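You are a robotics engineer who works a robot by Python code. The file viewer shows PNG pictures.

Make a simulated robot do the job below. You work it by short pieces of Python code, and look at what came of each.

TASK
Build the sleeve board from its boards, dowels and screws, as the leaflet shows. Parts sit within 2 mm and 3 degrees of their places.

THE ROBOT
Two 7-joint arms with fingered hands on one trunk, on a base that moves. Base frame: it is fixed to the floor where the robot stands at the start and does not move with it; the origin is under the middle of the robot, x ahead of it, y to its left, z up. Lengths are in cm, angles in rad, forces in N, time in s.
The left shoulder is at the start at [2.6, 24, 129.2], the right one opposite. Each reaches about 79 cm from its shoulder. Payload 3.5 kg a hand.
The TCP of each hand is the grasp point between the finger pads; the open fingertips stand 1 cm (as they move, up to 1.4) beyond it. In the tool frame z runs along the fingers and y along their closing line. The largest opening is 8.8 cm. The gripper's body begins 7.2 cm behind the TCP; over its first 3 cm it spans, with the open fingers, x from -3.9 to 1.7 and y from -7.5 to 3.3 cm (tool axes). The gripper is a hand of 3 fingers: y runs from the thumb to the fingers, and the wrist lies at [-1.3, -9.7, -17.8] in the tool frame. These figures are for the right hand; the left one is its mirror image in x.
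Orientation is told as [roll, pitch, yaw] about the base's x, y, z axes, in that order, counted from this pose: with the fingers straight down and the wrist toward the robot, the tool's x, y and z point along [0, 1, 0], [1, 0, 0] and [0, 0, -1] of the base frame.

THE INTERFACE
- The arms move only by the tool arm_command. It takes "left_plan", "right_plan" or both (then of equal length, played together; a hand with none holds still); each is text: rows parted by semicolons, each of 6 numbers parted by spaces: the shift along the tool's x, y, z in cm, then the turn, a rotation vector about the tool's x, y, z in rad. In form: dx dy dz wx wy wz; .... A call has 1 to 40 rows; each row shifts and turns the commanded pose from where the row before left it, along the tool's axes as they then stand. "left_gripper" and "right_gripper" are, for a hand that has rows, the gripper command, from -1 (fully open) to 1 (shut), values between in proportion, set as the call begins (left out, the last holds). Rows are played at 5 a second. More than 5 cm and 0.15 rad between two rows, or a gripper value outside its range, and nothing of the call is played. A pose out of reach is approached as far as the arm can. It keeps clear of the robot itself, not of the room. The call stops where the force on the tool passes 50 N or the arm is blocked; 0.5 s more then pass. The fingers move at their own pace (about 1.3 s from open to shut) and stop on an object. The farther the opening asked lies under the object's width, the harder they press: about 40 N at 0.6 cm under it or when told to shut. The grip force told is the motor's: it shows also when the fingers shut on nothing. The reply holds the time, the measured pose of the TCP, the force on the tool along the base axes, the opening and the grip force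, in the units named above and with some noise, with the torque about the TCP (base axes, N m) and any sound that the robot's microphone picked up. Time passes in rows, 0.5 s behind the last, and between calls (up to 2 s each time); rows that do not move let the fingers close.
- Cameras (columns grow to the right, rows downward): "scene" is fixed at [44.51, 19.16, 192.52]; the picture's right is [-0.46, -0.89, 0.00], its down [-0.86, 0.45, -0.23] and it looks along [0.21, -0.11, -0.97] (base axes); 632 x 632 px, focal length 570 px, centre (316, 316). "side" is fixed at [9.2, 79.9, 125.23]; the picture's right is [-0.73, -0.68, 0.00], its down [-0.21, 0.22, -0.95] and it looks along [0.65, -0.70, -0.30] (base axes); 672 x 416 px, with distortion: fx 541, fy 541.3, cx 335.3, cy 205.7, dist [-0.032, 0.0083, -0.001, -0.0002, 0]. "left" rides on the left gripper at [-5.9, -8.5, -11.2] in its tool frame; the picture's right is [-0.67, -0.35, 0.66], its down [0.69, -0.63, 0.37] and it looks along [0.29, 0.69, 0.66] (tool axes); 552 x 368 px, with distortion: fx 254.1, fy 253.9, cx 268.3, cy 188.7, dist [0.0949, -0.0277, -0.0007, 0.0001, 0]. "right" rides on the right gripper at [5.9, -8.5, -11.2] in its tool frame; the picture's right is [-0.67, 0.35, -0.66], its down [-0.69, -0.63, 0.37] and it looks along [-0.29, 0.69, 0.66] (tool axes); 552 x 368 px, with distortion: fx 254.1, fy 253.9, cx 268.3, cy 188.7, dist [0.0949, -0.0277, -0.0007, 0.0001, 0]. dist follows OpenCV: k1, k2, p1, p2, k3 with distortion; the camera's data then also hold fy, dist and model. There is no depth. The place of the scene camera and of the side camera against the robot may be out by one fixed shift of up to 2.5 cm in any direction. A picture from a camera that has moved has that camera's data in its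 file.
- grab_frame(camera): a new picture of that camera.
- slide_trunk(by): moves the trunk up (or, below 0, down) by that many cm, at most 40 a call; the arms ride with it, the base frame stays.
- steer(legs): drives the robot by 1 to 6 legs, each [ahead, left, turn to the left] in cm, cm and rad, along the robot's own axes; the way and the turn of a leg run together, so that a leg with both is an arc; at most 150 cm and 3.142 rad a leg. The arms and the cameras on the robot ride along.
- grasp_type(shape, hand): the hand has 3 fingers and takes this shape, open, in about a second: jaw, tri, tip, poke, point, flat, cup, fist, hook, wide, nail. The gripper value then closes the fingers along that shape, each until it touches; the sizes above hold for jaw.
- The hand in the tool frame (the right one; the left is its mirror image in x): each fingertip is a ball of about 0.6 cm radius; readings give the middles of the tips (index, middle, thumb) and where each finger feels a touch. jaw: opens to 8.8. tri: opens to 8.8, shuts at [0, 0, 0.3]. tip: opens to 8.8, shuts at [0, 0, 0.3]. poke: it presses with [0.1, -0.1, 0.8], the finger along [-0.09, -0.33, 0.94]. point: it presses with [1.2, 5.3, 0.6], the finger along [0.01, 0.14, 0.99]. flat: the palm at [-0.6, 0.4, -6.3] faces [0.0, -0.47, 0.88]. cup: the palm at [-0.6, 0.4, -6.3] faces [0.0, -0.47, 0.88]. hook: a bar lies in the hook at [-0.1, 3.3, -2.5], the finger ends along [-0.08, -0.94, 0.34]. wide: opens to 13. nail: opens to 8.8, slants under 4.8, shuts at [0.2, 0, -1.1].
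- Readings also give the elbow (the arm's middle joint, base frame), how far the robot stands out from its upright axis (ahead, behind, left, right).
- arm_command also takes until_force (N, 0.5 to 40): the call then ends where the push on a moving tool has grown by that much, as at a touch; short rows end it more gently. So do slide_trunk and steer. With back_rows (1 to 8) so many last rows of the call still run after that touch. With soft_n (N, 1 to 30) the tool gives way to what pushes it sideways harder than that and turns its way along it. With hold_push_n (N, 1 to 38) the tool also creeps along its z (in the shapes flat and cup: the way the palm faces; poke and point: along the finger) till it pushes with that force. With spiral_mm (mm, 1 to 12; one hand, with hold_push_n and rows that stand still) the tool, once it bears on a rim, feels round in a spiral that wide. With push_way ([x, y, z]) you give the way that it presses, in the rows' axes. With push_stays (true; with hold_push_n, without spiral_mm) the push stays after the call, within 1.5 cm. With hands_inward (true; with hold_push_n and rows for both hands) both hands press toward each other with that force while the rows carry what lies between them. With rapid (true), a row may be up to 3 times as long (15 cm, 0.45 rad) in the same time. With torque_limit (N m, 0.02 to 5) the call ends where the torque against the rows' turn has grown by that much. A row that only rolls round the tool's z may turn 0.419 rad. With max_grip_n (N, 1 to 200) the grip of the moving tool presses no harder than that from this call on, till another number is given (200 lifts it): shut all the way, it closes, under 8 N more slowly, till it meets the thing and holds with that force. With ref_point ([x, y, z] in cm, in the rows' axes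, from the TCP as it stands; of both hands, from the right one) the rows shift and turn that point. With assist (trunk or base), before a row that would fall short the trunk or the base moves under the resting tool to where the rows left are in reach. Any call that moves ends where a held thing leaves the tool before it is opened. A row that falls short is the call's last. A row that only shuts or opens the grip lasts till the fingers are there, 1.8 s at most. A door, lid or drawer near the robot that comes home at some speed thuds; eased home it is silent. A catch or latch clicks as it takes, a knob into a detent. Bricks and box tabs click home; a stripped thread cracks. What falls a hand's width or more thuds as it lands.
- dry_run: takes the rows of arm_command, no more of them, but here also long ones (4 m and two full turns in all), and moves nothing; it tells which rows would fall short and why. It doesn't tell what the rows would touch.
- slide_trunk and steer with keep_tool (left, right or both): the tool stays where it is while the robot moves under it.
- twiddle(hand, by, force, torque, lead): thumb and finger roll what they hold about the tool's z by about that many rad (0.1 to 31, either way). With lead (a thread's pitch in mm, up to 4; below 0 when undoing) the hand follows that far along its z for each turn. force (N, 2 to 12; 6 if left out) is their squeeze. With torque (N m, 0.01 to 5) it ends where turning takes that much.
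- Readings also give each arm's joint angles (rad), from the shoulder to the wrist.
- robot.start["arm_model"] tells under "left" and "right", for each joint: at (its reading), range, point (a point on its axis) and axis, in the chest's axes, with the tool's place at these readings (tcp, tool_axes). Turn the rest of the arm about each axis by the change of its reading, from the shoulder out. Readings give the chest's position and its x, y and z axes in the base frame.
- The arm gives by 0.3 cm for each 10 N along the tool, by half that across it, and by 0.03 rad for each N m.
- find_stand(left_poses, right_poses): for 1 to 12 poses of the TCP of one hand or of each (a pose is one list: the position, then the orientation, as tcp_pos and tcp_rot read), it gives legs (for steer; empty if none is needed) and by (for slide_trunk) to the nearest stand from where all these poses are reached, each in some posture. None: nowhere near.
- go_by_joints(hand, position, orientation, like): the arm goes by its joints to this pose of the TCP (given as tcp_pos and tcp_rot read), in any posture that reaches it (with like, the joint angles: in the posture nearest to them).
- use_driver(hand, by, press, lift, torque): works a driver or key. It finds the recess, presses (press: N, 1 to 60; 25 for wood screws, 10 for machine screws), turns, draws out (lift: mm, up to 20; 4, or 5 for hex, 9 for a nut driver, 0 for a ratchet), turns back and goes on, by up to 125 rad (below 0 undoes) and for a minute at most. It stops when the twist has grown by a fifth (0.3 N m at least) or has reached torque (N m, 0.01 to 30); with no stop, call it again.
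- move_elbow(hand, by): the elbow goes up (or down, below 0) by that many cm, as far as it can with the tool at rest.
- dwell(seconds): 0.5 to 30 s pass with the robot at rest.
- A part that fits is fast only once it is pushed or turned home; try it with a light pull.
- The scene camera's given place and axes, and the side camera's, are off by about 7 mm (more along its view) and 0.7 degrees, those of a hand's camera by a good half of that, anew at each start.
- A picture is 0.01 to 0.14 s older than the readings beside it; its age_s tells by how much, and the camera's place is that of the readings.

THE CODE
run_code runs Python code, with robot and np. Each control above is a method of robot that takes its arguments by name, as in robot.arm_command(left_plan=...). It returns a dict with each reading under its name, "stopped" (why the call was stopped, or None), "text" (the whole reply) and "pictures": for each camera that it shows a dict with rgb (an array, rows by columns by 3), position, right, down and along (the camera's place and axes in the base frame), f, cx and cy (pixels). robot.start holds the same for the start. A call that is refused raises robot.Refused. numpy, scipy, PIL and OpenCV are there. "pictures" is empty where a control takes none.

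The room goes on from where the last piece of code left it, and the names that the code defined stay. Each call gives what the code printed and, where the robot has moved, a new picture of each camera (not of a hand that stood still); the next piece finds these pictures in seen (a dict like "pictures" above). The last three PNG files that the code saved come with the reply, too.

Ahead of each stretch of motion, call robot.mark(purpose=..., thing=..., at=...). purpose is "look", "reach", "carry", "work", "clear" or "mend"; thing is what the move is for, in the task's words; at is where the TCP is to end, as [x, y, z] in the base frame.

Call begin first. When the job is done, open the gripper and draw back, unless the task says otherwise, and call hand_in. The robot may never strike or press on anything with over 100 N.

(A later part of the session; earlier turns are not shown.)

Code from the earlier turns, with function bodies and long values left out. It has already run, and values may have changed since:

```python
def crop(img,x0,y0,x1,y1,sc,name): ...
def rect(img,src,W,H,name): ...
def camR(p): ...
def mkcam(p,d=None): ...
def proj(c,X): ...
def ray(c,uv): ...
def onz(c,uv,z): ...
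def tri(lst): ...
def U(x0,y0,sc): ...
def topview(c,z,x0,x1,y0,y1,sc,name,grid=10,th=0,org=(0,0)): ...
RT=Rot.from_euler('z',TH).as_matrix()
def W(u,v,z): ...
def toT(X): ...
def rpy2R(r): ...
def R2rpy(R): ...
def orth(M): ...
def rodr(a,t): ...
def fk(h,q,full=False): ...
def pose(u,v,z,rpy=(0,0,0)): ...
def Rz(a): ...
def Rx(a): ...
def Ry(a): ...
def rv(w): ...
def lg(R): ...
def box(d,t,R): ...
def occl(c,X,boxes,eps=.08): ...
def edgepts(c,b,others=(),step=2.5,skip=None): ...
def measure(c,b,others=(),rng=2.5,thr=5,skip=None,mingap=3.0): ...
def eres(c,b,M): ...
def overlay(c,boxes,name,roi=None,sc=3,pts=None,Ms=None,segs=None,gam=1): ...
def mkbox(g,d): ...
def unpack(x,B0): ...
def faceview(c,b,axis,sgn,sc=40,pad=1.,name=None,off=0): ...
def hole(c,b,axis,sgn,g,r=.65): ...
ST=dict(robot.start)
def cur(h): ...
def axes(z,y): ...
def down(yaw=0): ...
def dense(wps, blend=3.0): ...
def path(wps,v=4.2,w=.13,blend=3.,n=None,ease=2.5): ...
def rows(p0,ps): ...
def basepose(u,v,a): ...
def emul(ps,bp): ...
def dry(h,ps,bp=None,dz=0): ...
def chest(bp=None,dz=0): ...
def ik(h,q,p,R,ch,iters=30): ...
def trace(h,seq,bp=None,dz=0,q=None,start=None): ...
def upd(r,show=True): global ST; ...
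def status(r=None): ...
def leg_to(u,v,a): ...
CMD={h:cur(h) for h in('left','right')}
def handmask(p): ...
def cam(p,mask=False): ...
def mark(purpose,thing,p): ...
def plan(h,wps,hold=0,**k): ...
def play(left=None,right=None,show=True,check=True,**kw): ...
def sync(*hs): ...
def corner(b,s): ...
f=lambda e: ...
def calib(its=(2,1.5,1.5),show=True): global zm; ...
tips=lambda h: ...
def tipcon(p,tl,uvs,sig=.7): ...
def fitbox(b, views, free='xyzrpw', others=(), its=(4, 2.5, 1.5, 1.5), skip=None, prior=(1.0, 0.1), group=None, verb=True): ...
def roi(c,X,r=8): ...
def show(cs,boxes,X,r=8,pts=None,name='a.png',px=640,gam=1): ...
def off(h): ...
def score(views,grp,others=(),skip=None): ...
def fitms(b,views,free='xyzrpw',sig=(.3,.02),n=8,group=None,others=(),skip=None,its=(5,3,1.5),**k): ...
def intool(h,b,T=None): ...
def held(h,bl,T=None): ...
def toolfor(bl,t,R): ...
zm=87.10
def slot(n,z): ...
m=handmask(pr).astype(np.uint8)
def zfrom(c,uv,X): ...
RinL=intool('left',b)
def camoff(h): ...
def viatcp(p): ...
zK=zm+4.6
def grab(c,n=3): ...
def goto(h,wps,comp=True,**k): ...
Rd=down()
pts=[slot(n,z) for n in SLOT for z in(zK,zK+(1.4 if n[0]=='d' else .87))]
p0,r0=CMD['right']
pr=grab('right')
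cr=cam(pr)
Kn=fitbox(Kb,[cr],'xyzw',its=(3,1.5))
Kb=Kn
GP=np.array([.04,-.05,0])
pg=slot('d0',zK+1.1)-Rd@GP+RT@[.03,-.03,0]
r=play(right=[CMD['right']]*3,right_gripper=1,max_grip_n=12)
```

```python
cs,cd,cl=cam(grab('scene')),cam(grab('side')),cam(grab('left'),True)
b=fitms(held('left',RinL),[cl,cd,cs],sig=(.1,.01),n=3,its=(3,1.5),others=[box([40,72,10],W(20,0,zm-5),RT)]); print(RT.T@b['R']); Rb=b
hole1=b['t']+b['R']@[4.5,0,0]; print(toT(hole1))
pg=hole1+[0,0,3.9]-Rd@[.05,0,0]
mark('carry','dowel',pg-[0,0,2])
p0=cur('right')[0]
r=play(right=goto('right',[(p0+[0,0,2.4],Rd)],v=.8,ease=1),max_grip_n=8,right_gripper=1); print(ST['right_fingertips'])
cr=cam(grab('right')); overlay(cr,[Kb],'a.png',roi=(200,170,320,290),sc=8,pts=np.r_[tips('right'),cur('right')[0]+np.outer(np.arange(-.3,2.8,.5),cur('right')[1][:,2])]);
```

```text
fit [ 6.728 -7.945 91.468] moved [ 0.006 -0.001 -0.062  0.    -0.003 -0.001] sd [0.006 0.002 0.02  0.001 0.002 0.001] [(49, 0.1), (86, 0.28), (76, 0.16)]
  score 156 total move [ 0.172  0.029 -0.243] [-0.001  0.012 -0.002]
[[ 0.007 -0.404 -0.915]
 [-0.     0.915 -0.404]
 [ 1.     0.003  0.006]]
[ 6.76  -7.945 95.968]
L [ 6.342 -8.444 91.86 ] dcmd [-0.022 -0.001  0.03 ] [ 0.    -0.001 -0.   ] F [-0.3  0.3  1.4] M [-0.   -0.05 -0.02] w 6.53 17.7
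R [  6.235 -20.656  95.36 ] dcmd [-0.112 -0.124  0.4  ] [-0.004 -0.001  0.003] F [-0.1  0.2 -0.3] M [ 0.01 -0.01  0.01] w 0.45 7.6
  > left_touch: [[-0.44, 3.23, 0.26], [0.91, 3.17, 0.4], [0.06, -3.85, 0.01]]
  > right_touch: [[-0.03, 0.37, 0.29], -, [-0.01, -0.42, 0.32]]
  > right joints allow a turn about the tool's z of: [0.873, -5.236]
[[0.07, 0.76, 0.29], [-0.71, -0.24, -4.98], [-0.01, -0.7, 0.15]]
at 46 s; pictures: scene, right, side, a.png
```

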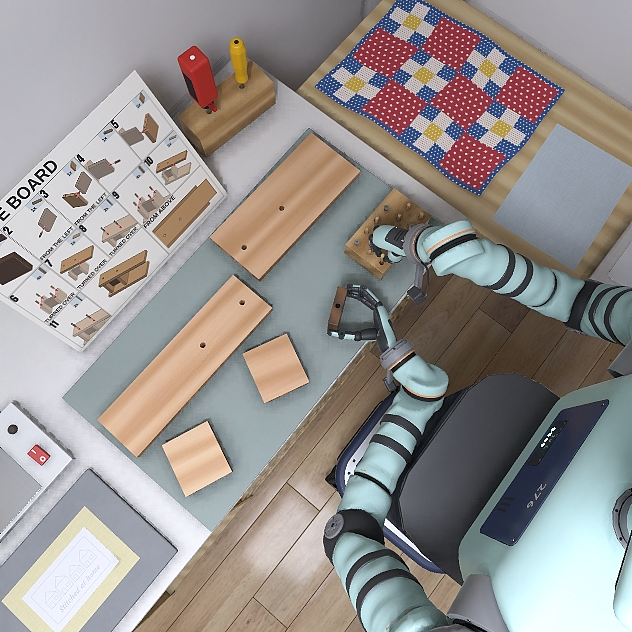

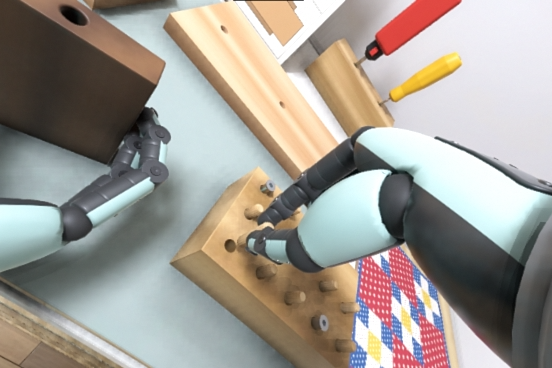

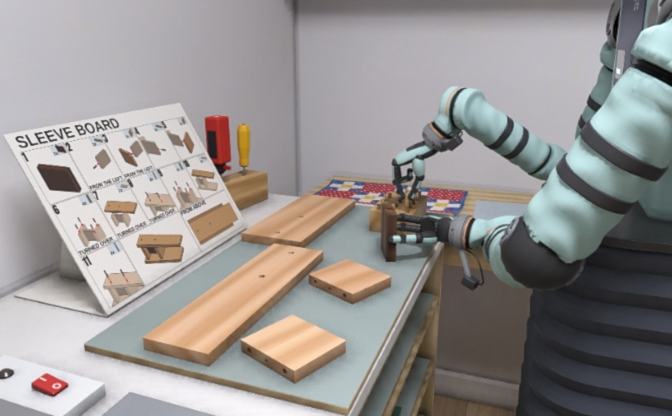

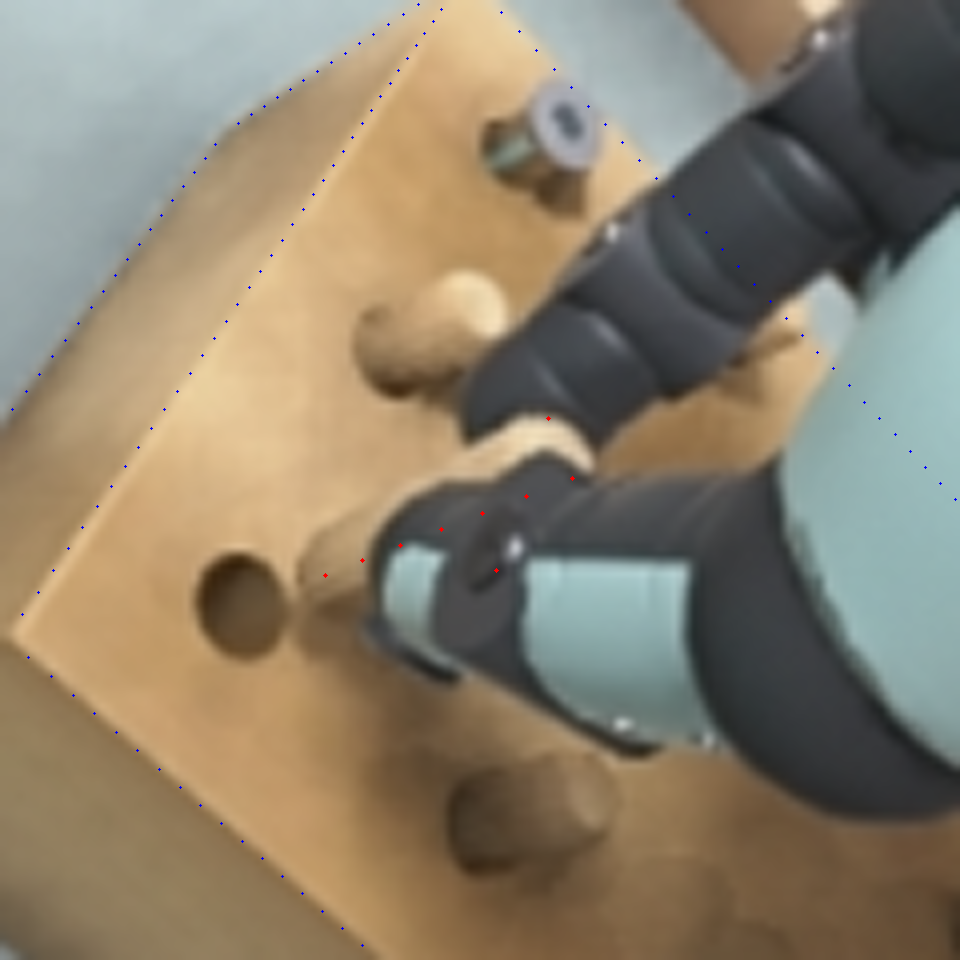

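```python
hole1[2]=zm+9
pg=hole1+[0,0,3.3]-Rd@[.03,0,0]
r=play(right=goto('right',[(W(6.3,-18,100.3),Rd),(pg+RT@[0,-1.5,1],Rd),(pg,Rd)],v=3,blend=1.5)); print(ST['right_fingertips'])
pr=grab('right'); cr=cam(pr); cr['mask']=m>0
cs,cd=cam(grab('scene')),cam(grab('side'))
b=fitms(box(Rb['d'],Rb['t']*[1,1,0]+[0,0,zm+4.5],Rb['R']),[cr],'xyzw',sig=(.1,.01),n=3,its=(3,1.5))
def circ(c0,R,r,n=24): a=np.linspace(0,2*np.pi,n,endpoint=False); return c0+np.outer(np.cos(a)*r,R[:,0])+np.outer(np.sin(a)*r,R[:,1])
T=cur('right'); pp=np.r_[circ(T[0]+T[1]@[.03,0,2.55],T[1],.4),circ(T[0]+T[1]@[.03,0,-.3],T[1],.4),circ(b['t']+b['R']@[4.5,0,0],np.eye(3),.4)]
overlay(cr,[b],'a.png',roi=(180,180,310,300),sc=8,pts=pp); show([cd,cs],[b],hole1+[0,0,1],4,pts=pp[::2],name='b.png')
```

```text
L [ 6.335 -8.409 91.86 ] dcmd [-0.029  0.034  0.03 ] [ 0.    -0.001 -0.   ] F [-0.4 -0.4  0.8] M [-0.04 -0.   -0.01] w 6.53 17.7
R [ 6.674 -8.021 99.13 ] dcmd [-0.199 -0.17   0.116] [-0.003  0.002  0.003] F [ 0.2 -0.3  0.7] M [ 0.04 -0.02  0.  ] w 0.38 3.3
  > left_touch: [[-0.47, 3.2, 0.34], [0.95, 3.26, 0.36], [-0.06, -3.74, -0.05]]
  > right_touch: [[-0.01, 0.42, 0.32], -, [-0.01, -0.36, 0.2]]
  > right joints allow a turn about the tool's z of: [0.524, -5.585]
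[[0.11, 0.8, 0.41], [-0.76, -0.14, -4.56], [-0.05, -0.94, 0.17]]
 fit [ 6.855 -8.057 91.35 ] moved [ 0.001 -0.001 -0.002 -0.   ] sd [0.009 0.005 0.021 0.001] [(148, 0.07)]
  score 128 total move [ 0.126 -0.111 -0.263] [ 0.    -0.     0.003]
at 48 s; pictures: scene, right, side, a.png, b.png
```

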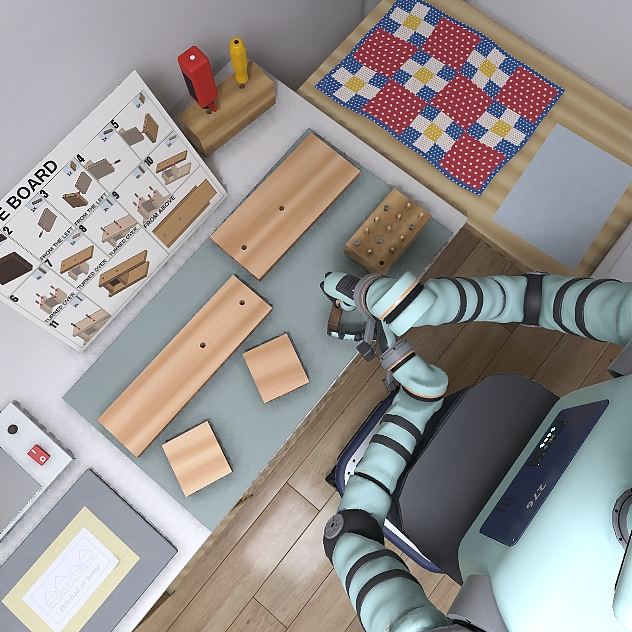

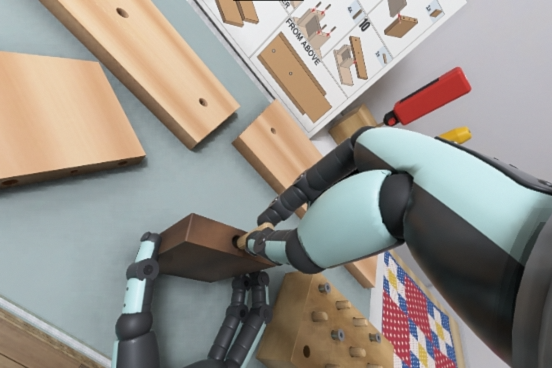

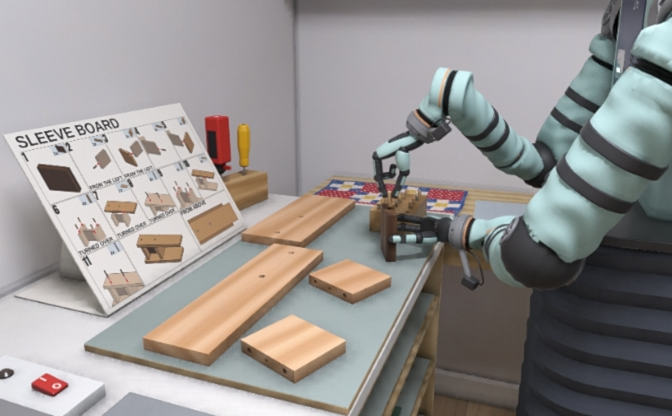

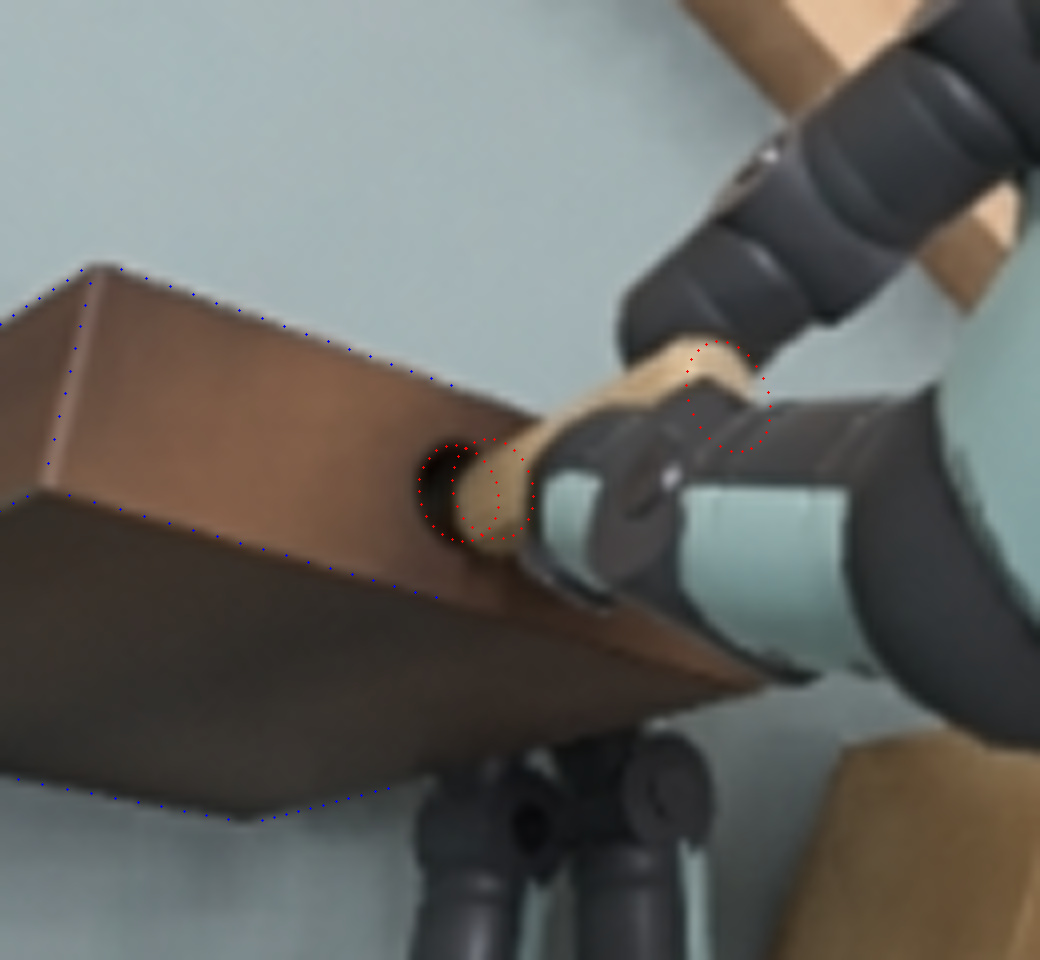

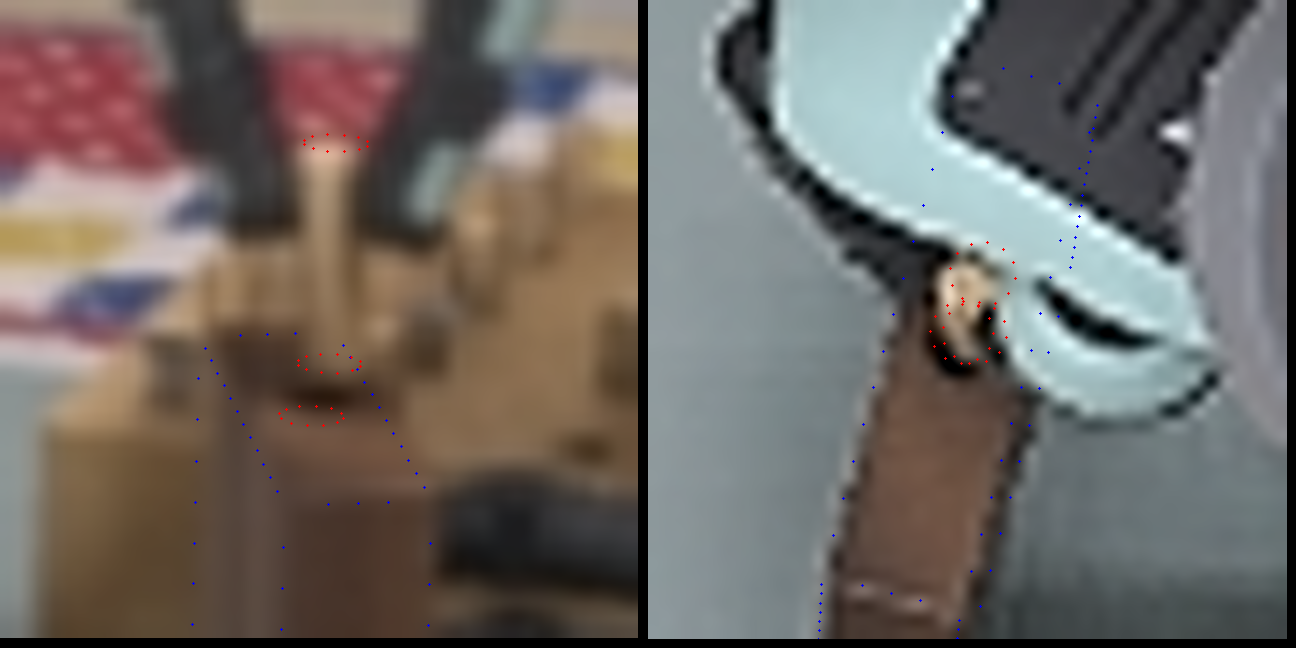

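```python
for i in range(2):
    r=upd(robot.dwell(seconds=.5),False); print(ST['right_fingertips'],ST['right_touch'],ST['right_gripper_force'],ST['right_grip_width'],toT(cur('right')[0]))
pr=grab('right',4); cr=cam(pr); cr['mask']=m>0
cs,cd=cam(grab('scene',4)),cam(grab('side',6))
b=fitbox(box(Rb['d'],Rb['t']*[1,1,0]+[0,0,zm+4.5],Rb['R']),[cr],'xyw',its=(4,2,1.5))
bs=fitbox(box(Rb['d'],Rb['t']*[1,1,0]+[0,0,zm+4.5],Rb['R']),[cs,cd],'xyzw',its=(2,1.5))
T=cur('right'); pp=np.r_[circ(T[0]+T[1]@[.03,0,2.55],T[1],.4),circ(T[0]+T[1]@[.03,0,-.3],T[1],.4),circ(b['t']+b['R']@[4.5,0,0],np.eye(3),.4)]
overlay(cr,[b],'a.png',roi=(220,210,290,260),sc=14,pts=pp); show([cd,cs],[bs],hole1+[0,0,1],3,pts=pp[::2],name='b.png')
```

```text
[[0.11, 0.8, 0.41], [-0.76, -0.14, -4.56], [-0.05, -0.94, 0.17]] [[-0.03, 0.36, 0.23], None, [-0.03, -0.34, 0.31]] 3.7 0.38 [ 6.67 -8.03 99.13]
[[0.11, 0.8, 0.41], [-0.76, -0.14, -4.56], [-0.05, -0.94, 0.17]] [[-0.04, 0.42, 0.36], None, [-0.01, -0.42, 0.35]] 3.7 0.38 [ 6.67 -8.03 99.13]
 fit [ 6.742 -7.983 91.613] moved [ 0.014 -0.038  0.012] sd [0.004 0.004 0.001] [(148, 0.25)]
 fit [ 6.703 -7.901 91.563] moved [-0.026  0.044 -0.05  -0.009] sd [0.009 0.019 0.019 0.002] [(57, 0.16), (94, 0.18)]
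at 50 s; pictures: scene, side, a.png, b.png
```

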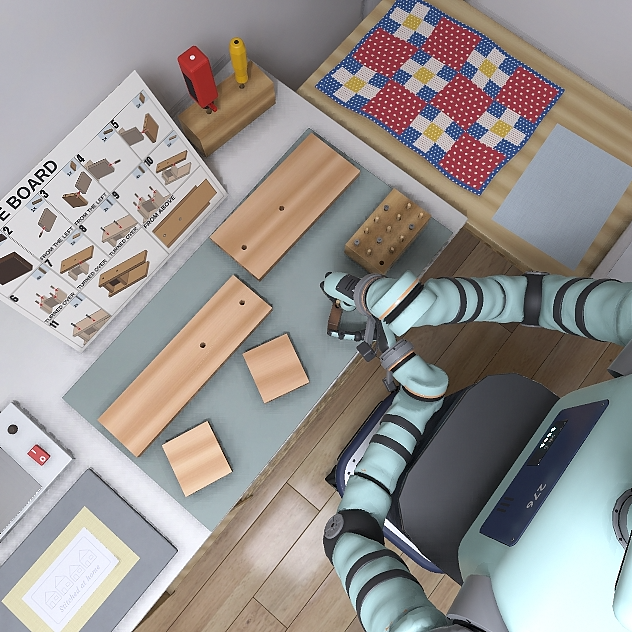

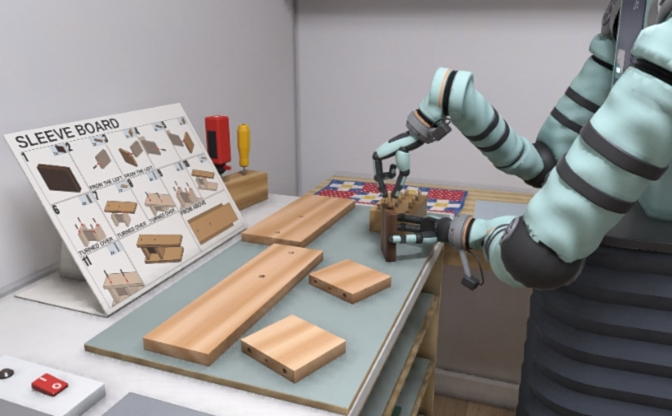

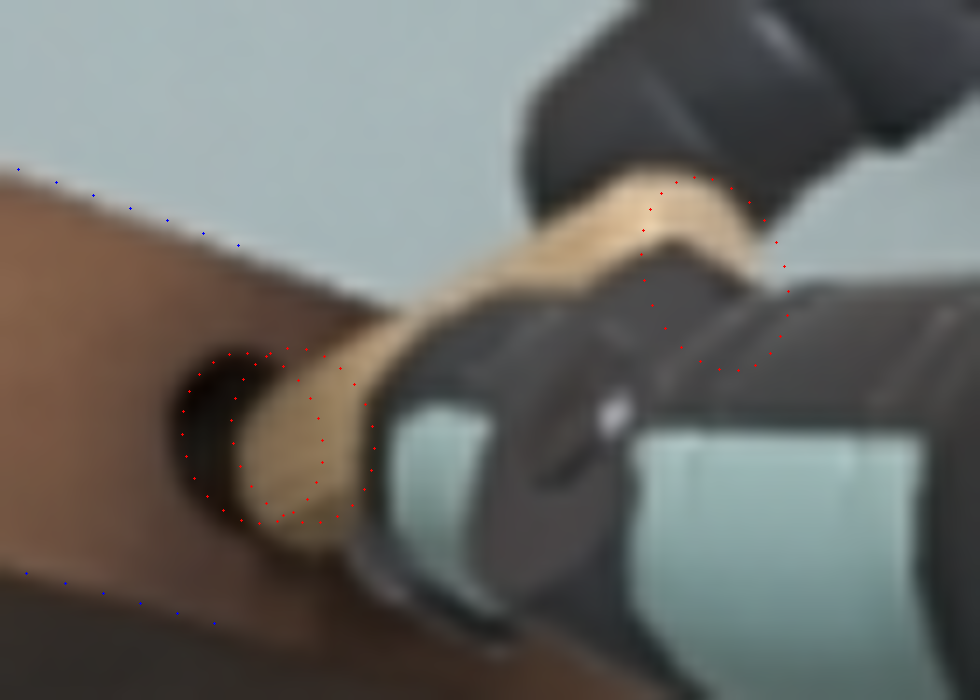

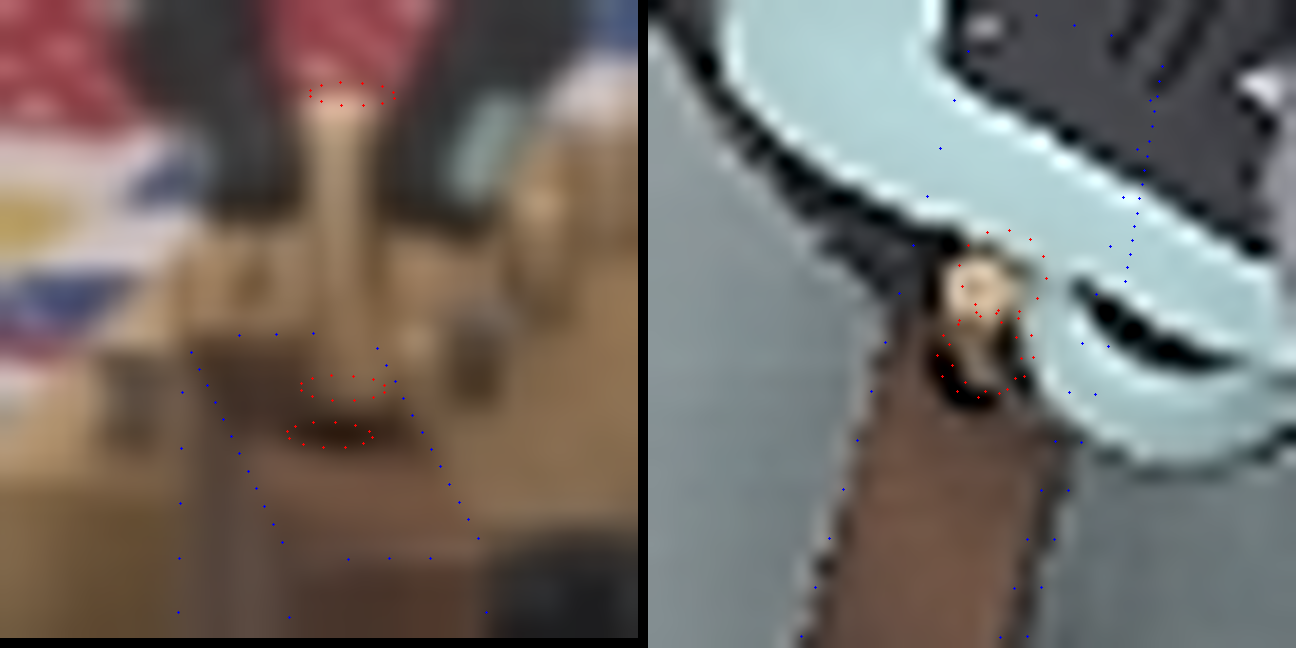

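```python
def align(a,R):
    # turn R the least so that its axis a points straight down
    a=R@(np.array(a,float)/np.linalg.norm(a)); w=np.cross(a,[0,0,-1]); return rv(w/np.linalg.norm(w)*np.arcsin(np.linalg.norm(w)))@R
tipT=np.array([-.02,-.15,2.6]); Ri=align([-.02,-.06,1],Rd)
H=W(6.75,-7.96,zm+9)
mark('work','dowel into the rail',H+[0,0,1.2])
r=play(right=goto('right',[(H+[0,0,.3]-Ri@tipT,Ri)],n=3),right_gripper=1,max_grip_n=9); print(ST['right_fingertips'])
T=cur('right'); print('tip',toT(T[0]+T[1]@tipT))
cr=cam(grab('right')); pp=np.r_[circ(T[0]+T[1]@tipT,T[1],.4),circ(H,np.eye(3),.4)]
overlay(cr,[],'a.png',roi=(220,210,290,260),sc=14,pts=pp); show([cam(grab('side',5))],[],hole1+[0,0,1],3,pts=pp[::2],name='b.png')
```

```text
L [ 6.335 -8.409 91.86 ] dcmd [-0.029  0.034  0.03 ] [ 0.    -0.001 -0.   ] F [-0.6 -0.4  0.5] M [-0.09 -0.07 -0.01] w 6.53 18.5
R [ 6.689 -7.908 99.03 ] dcmd [-0.257 -0.095  0.128] [-0.     0.002  0.005] F [-0.2 -0.   1. ] M [ 0.03  0.02 -0.03] w 0.53 3.7
  > left_touch: [[-0.47, 3.17, 0.33], [0.86, 3.16, 0.44], [0.06, -3.79, -0.02]]
  > right_touch: [[0.01, 0.37, 0.31], -, [0.02, -0.35, 0.37]]
  > right joints allow a turn about the tool's z of: [0.524, -5.585]
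[[0.08, 0.8, 0.18], [-0.76, -0.14, -4.56], [0.16, -0.85, 0.22]]
tip [ 6.695 -7.868 96.426]
at 52 s; pictures: scene, right, side, a.png, b.png
```

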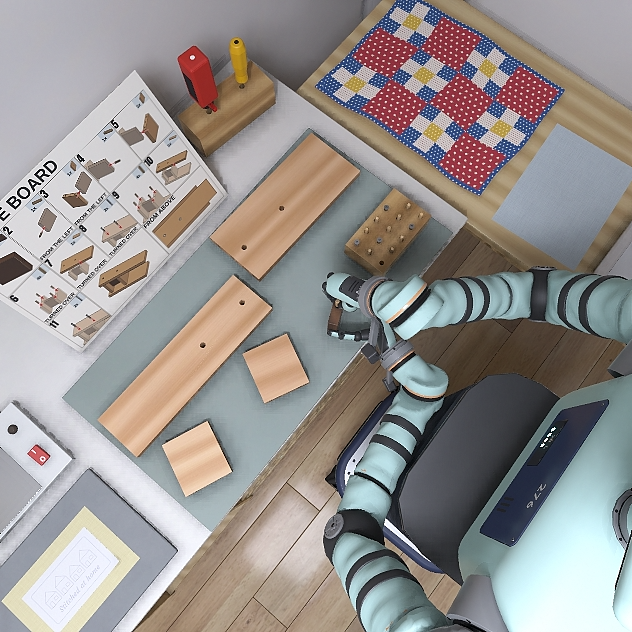

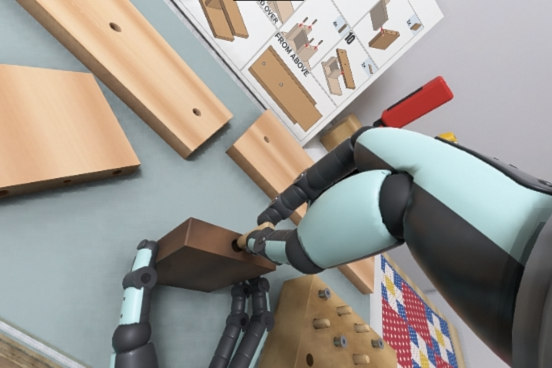

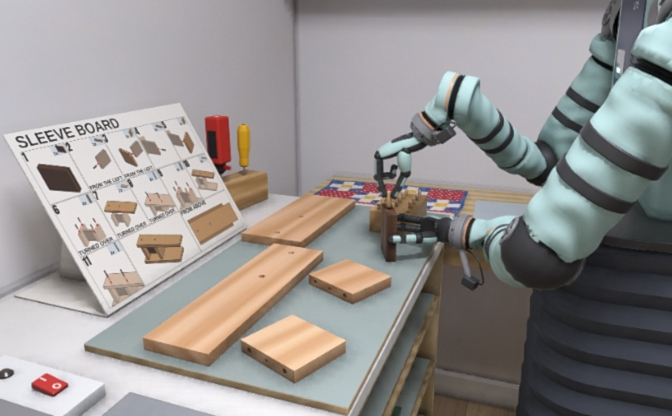

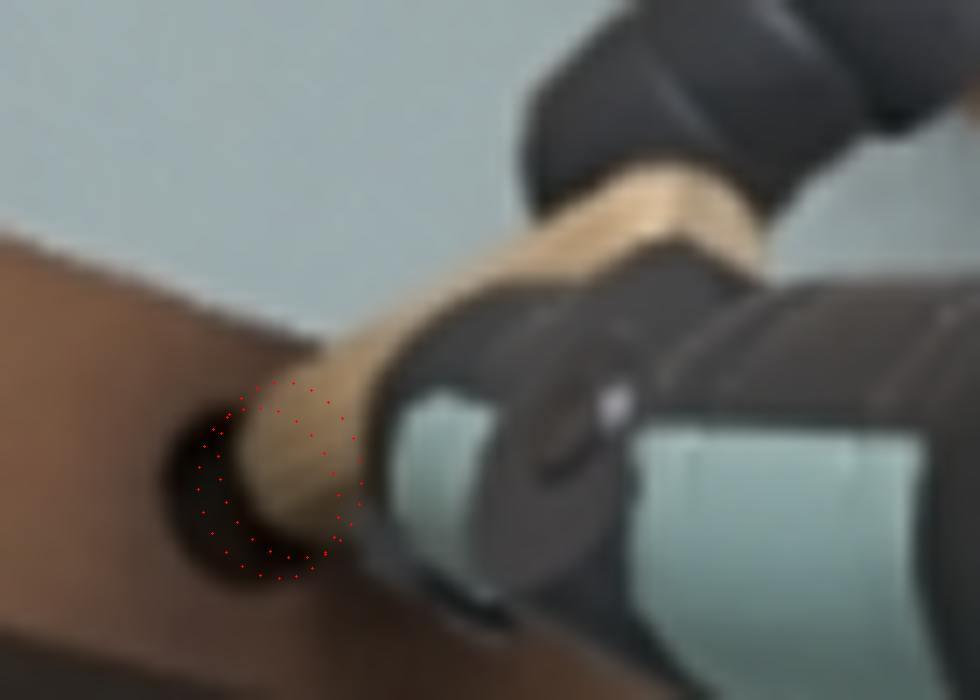

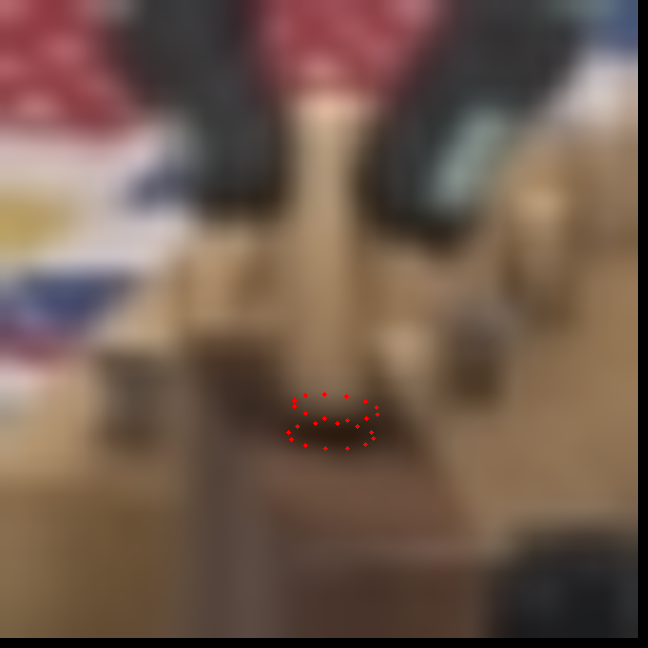

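```python
def jac(c,X): return np.stack([(proj(c,X+.05*RT[:,i])[0]-proj(c,X-.05*RT[:,i])[0])/.1 for i in range(3)],1)
cd=cam(grab('side',2)); Jr,Js=jac(cr,H),jac(cd,H); print(Jr,Js)
spx=640/(2*3*cd['fx']/np.linalg.norm(H-cd['t']))
A=np.r_[Jr/.5,Js/.4]; y=np.r_[np.array([4.6,-3.3])/.5,np.array([-5,-35])/spx/.4]
d=np.linalg.lstsq(A,y,rcond=None)[0]; print(d,A@d-y)
```

```text
[[  6.181 -10.94    9.116]
 [-11.876  -9.597  -4.36 ]] [[-5.369 -1.405  0.174]
 [-0.581  1.567 -5.274]]
[ 0.132 -0.013  0.381] [-0.331  0.393 -0.919 -0.748]
at 54 s; pictures: none, as the robot has not moved
```

```python
p0,r0=CMD['right']; z0=cur('right')[0][2]
ps=plan('right',[(p0+RT@[-.12,0,-.15],r0),(p0+RT@[-.12,0,-1.8],r0)],v=.2,blend=.1,ease=1)
r=play(right=ps,until_force=3); print(ST['right_fingertips'],'went',z0-cur('right')[0][2])
if r['stopped']: sync('right')
cr=cam(grab('right'))
overlay(cr,[],'a.png',roi=(220,200,290,260),sc=12); show([cam(grab('side',5))],[],hole1+[0,0,1],3,name='b.png')
```

```text
STOPPED: stopped in row 7 (right hand): the force on the tool changed by as much as was asked; the commanded pose now lies on the row's line, as far along as the tool got
L [ 6.339 -8.4   91.87 ] dcmd [-0.025  0.043  0.04 ] [ 0.    -0.001 -0.   ] F [-1.1  0.8  1.3] M [-0.06 -0.03 -0.02] w 6.52 17.9
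R [ 6.78  -7.924 98.51 ] dcmd [-0.047 -0.111  1.408] [-0.     0.002  0.005] F [ 0.1 -1.8 -0.3] M [ 0.01 -0.01  0.06] w 0.43 5.6
  > left_touch: [[-0.49, 3.2, 0.31], [0.91, 3.23, 0.42], [0.02, -3.88, 0.05]]
  > right_touch: [[0.04, 0.46, 0.29], -, [0.0, -0.46, 0.28]]
  > right joints allow a turn about the tool's z of: [0.524, -5.585]
  > stopped in row 7 (right hand): the force on the tool changed by as much as was asked; the commanded pose now lies on the row's line, as far along as the tool got
[[0.08, 0.8, 0.18], [-0.75, -0.15, -4.79], [0.1, -0.86, 0.28]] went 0.519999999999996
at 58 s; pictures: scene, right, side, a.png, b.png
```

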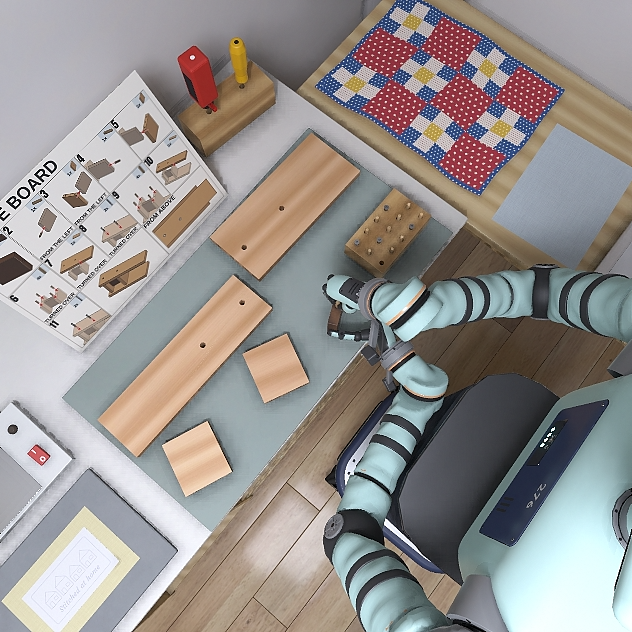

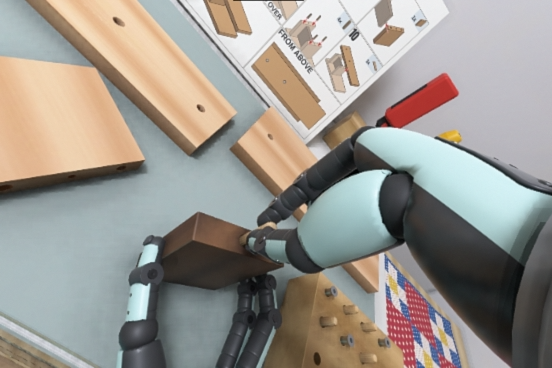

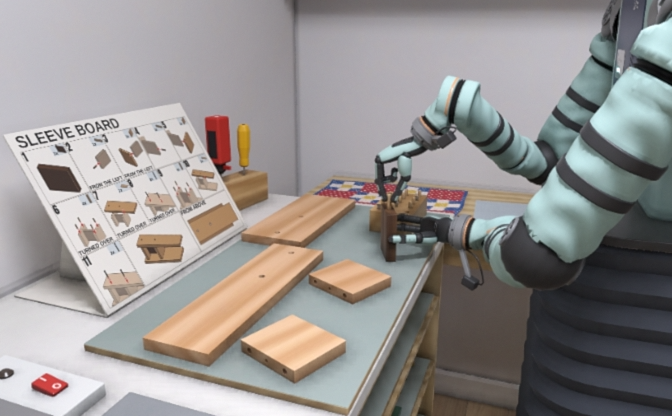

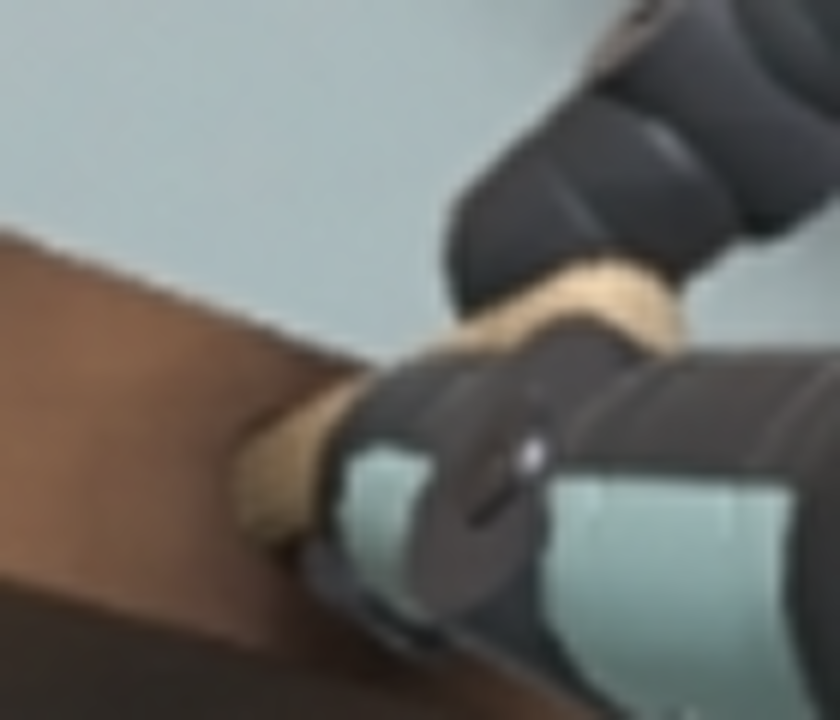

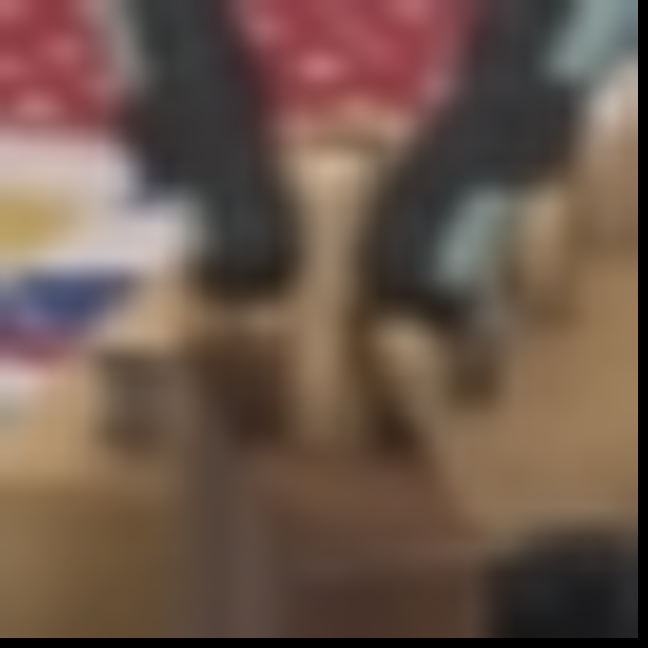

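```python
def pw(h,d=(0,0,-1)): return [float(t) for t in CMD[h][1].T@np.array(d,float)]
z0=cur('right')[0][2]
r=play(right=[CMD['right']]*6,right_gripper=1,max_grip_n=12,hold_push_n=10,push_way=pw('right')); print(ST['right_fingertips'],'went',z0-cur('right')[0][2],ST.get('right_mean force'))
sync('right')
cr=cam(grab('right'))
overlay(cr,[],'a.png',roi=(220,200,290,260),sc=12); show([cam(grab('side',5))],[],hole1+[0,0,1],3,name='b.png')
```

```text
L [ 6.392 -8.607 91.84 ] dcmd [ 0.028 -0.164  0.01 ] [ 0.    -0.001 -0.002] F [-1.4 -3.6  1.5] M [-0.   -0.03 -0.02] w 6.54 17.9
R [ 6.521 -7.793 97.38 ] dcmd [-0.259  0.132 -1.13 ] [0.001 0.    0.   ] F [0.1 3.9 2.4] M [ 0.03  0.04 -0.03] w 0.0 10.2
  > left_touch: [[-0.54, 3.2, 0.28], [0.86, 3.2, 0.43], [0.13, -3.8, -0.03]]
  > right_touch: [[-0.21, 0.19, 0.41], -, [0.07, -0.8, 0.64]]
  > right joints allow a turn about the tool's z of: [0.524, -5.411]
[[0.15, 0.39, 0.45], [-0.74, -0.3, -4.08], [0.19, -0.82, 0.24]] went 1.1300000000000097 [-1.23, 2.1, 2.41]
at 59 s; pictures: scene, right, side, a.png, b.png
```

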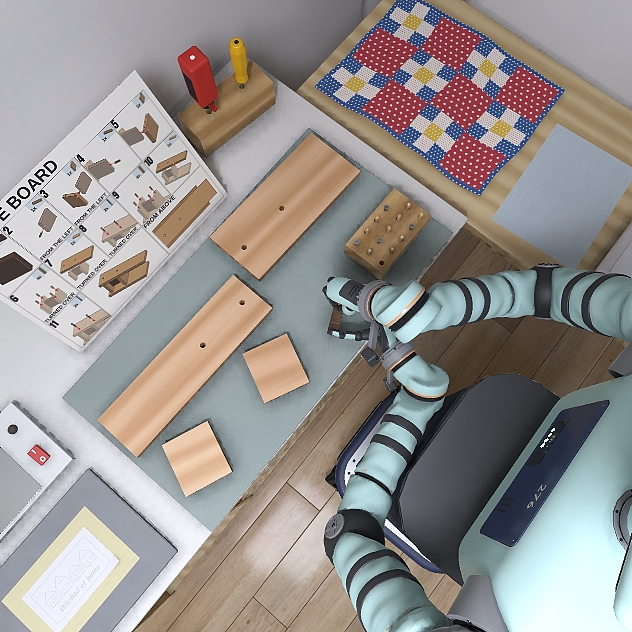

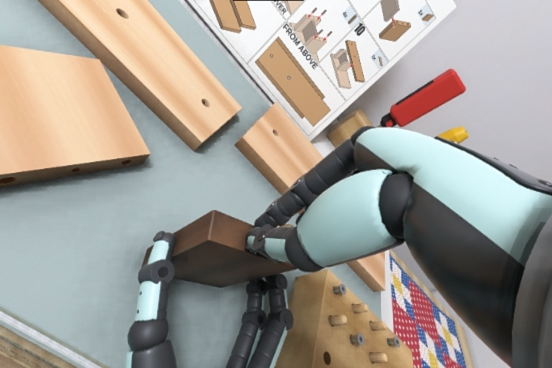

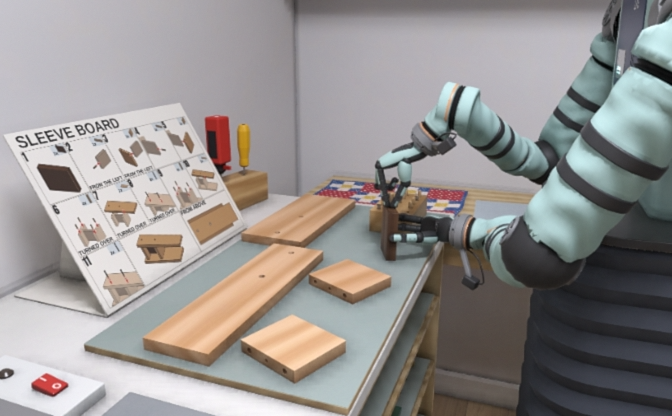

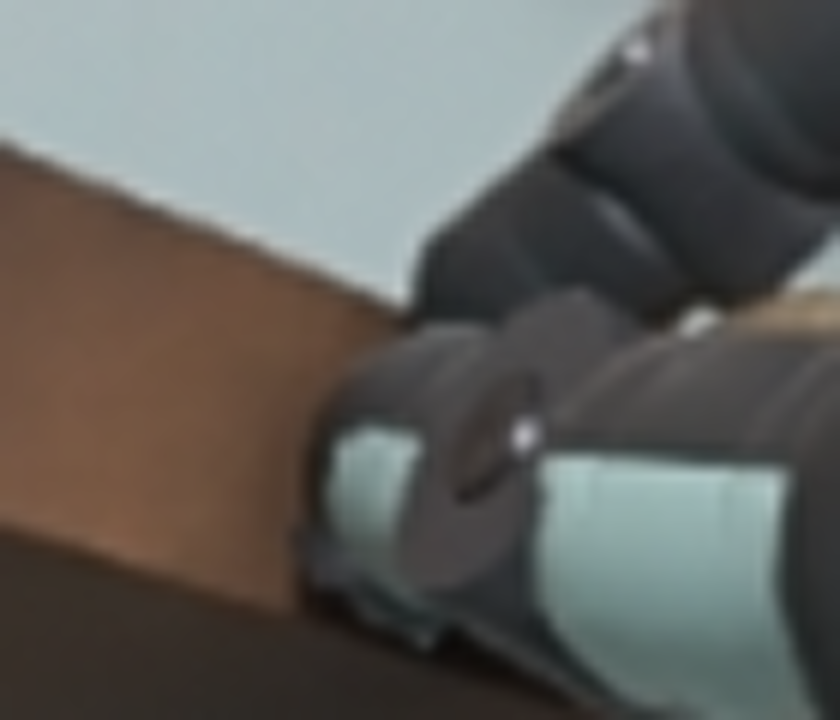

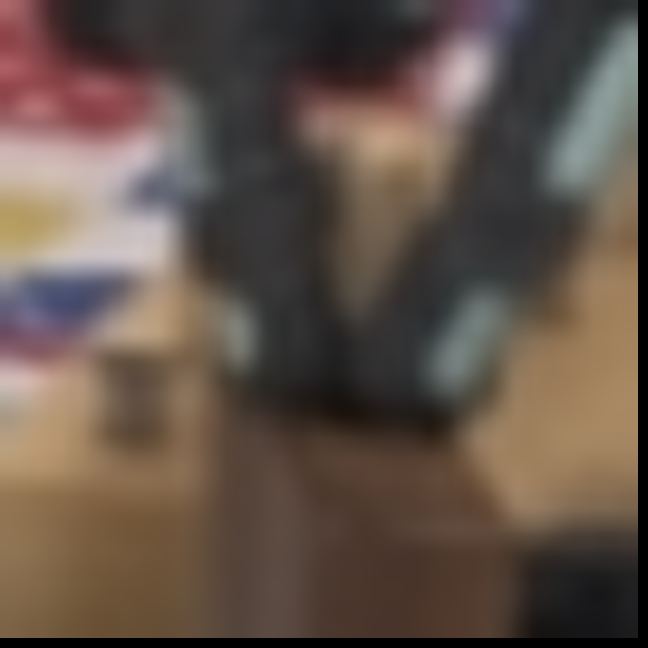

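```python
cs,cd,cl,cr=[cam(grab(c,6)) for c in('scene','side','left','right')]
show([cs,cd],[],H+[0,0,1],4,name='a.png',px=800,gam=.8)
overlay(cr,[],'b.png',roi=(200,170,340,300),sc=8,gam=.7)
overlay(cl,[],'c.png',roi=(100,180,400,368),sc=4,gam=.7,pts=np.r_[[H],[H+[0,0,3]],tips('right')])
print(ST['text'])
```

```text
clock: 59.4
left_tcp_pos: [65.45, 3.28, 91.84]
left_tcp_rot: [1.562, 0.006, -0.765]
left_contact_force: [0.1, -3.9, 1.5]
left_mean force: [1.11, -1.96, 0.95]
left_ft_torque: [0.01, -0.03, -0.02]
left_grip_width: 6.54
left_gripper_force: 17.9
left_shape: jaw
left_fingertips: [[-0.53, 3.4, 0.4], [0.91, 3.62, 0.42], [0.21, -4.09, 0.31]]
left_touch: [[-0.54, 3.2, 0.28], [0.86, 3.2, 0.43], [0.13, -3.8, -0.03]]
left_joint angles: [0.51, 0.026, -1.424, 1.302, -0.761, -1.429, 0.651]
left_elbow: [30.97, 20.26, 102.33]
right_tcp_pos: [65.25, 4.08, 97.38]
right_tcp_rot: [0.024, -0.06, 0.403]
right_contact_force: [-1.4, 3.6, 2.4]
right_mean force: [-1.23, 2.1, 2.41]
right_ft_torque: [0.01, 0.05, -0.03]
right_grip_width: 0.0
right_gripper_force: 10.2
right_shape: tip
right_fingertips: [[0.15, 0.39, 0.45], [-0.74, -0.3, -4.08], [0.19, -0.82, 0.24]]
right_touch: [[-0.21, 0.19, 0.41], -, [0.07, -0.8, 0.64]]
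right_joint angles: [0.37, 0.283, -0.658, 2.077, 0.616, -2.014, 1.489]
right_elbow: [50.08, -26.64, 102.34]
right joints allow a turn about the tool's z of: [0.524, -5.411]
trunk travel left (down, up): [-36.5, 9.0]
robot x, y, heading: [24.46, -5.98, 0.414]
stands out: [44.5, 25.3, 30.0, 36.7]
chest position: [22.51, -6.44, 129.02]
chest axes: [[0.9155, 0.4017, -0.0238], [-0.4018, 0.9157, 0.0005], [0.022, 0.0092, 0.9997]]
at 59 s; pictures: a.png, b.png, c.png
```

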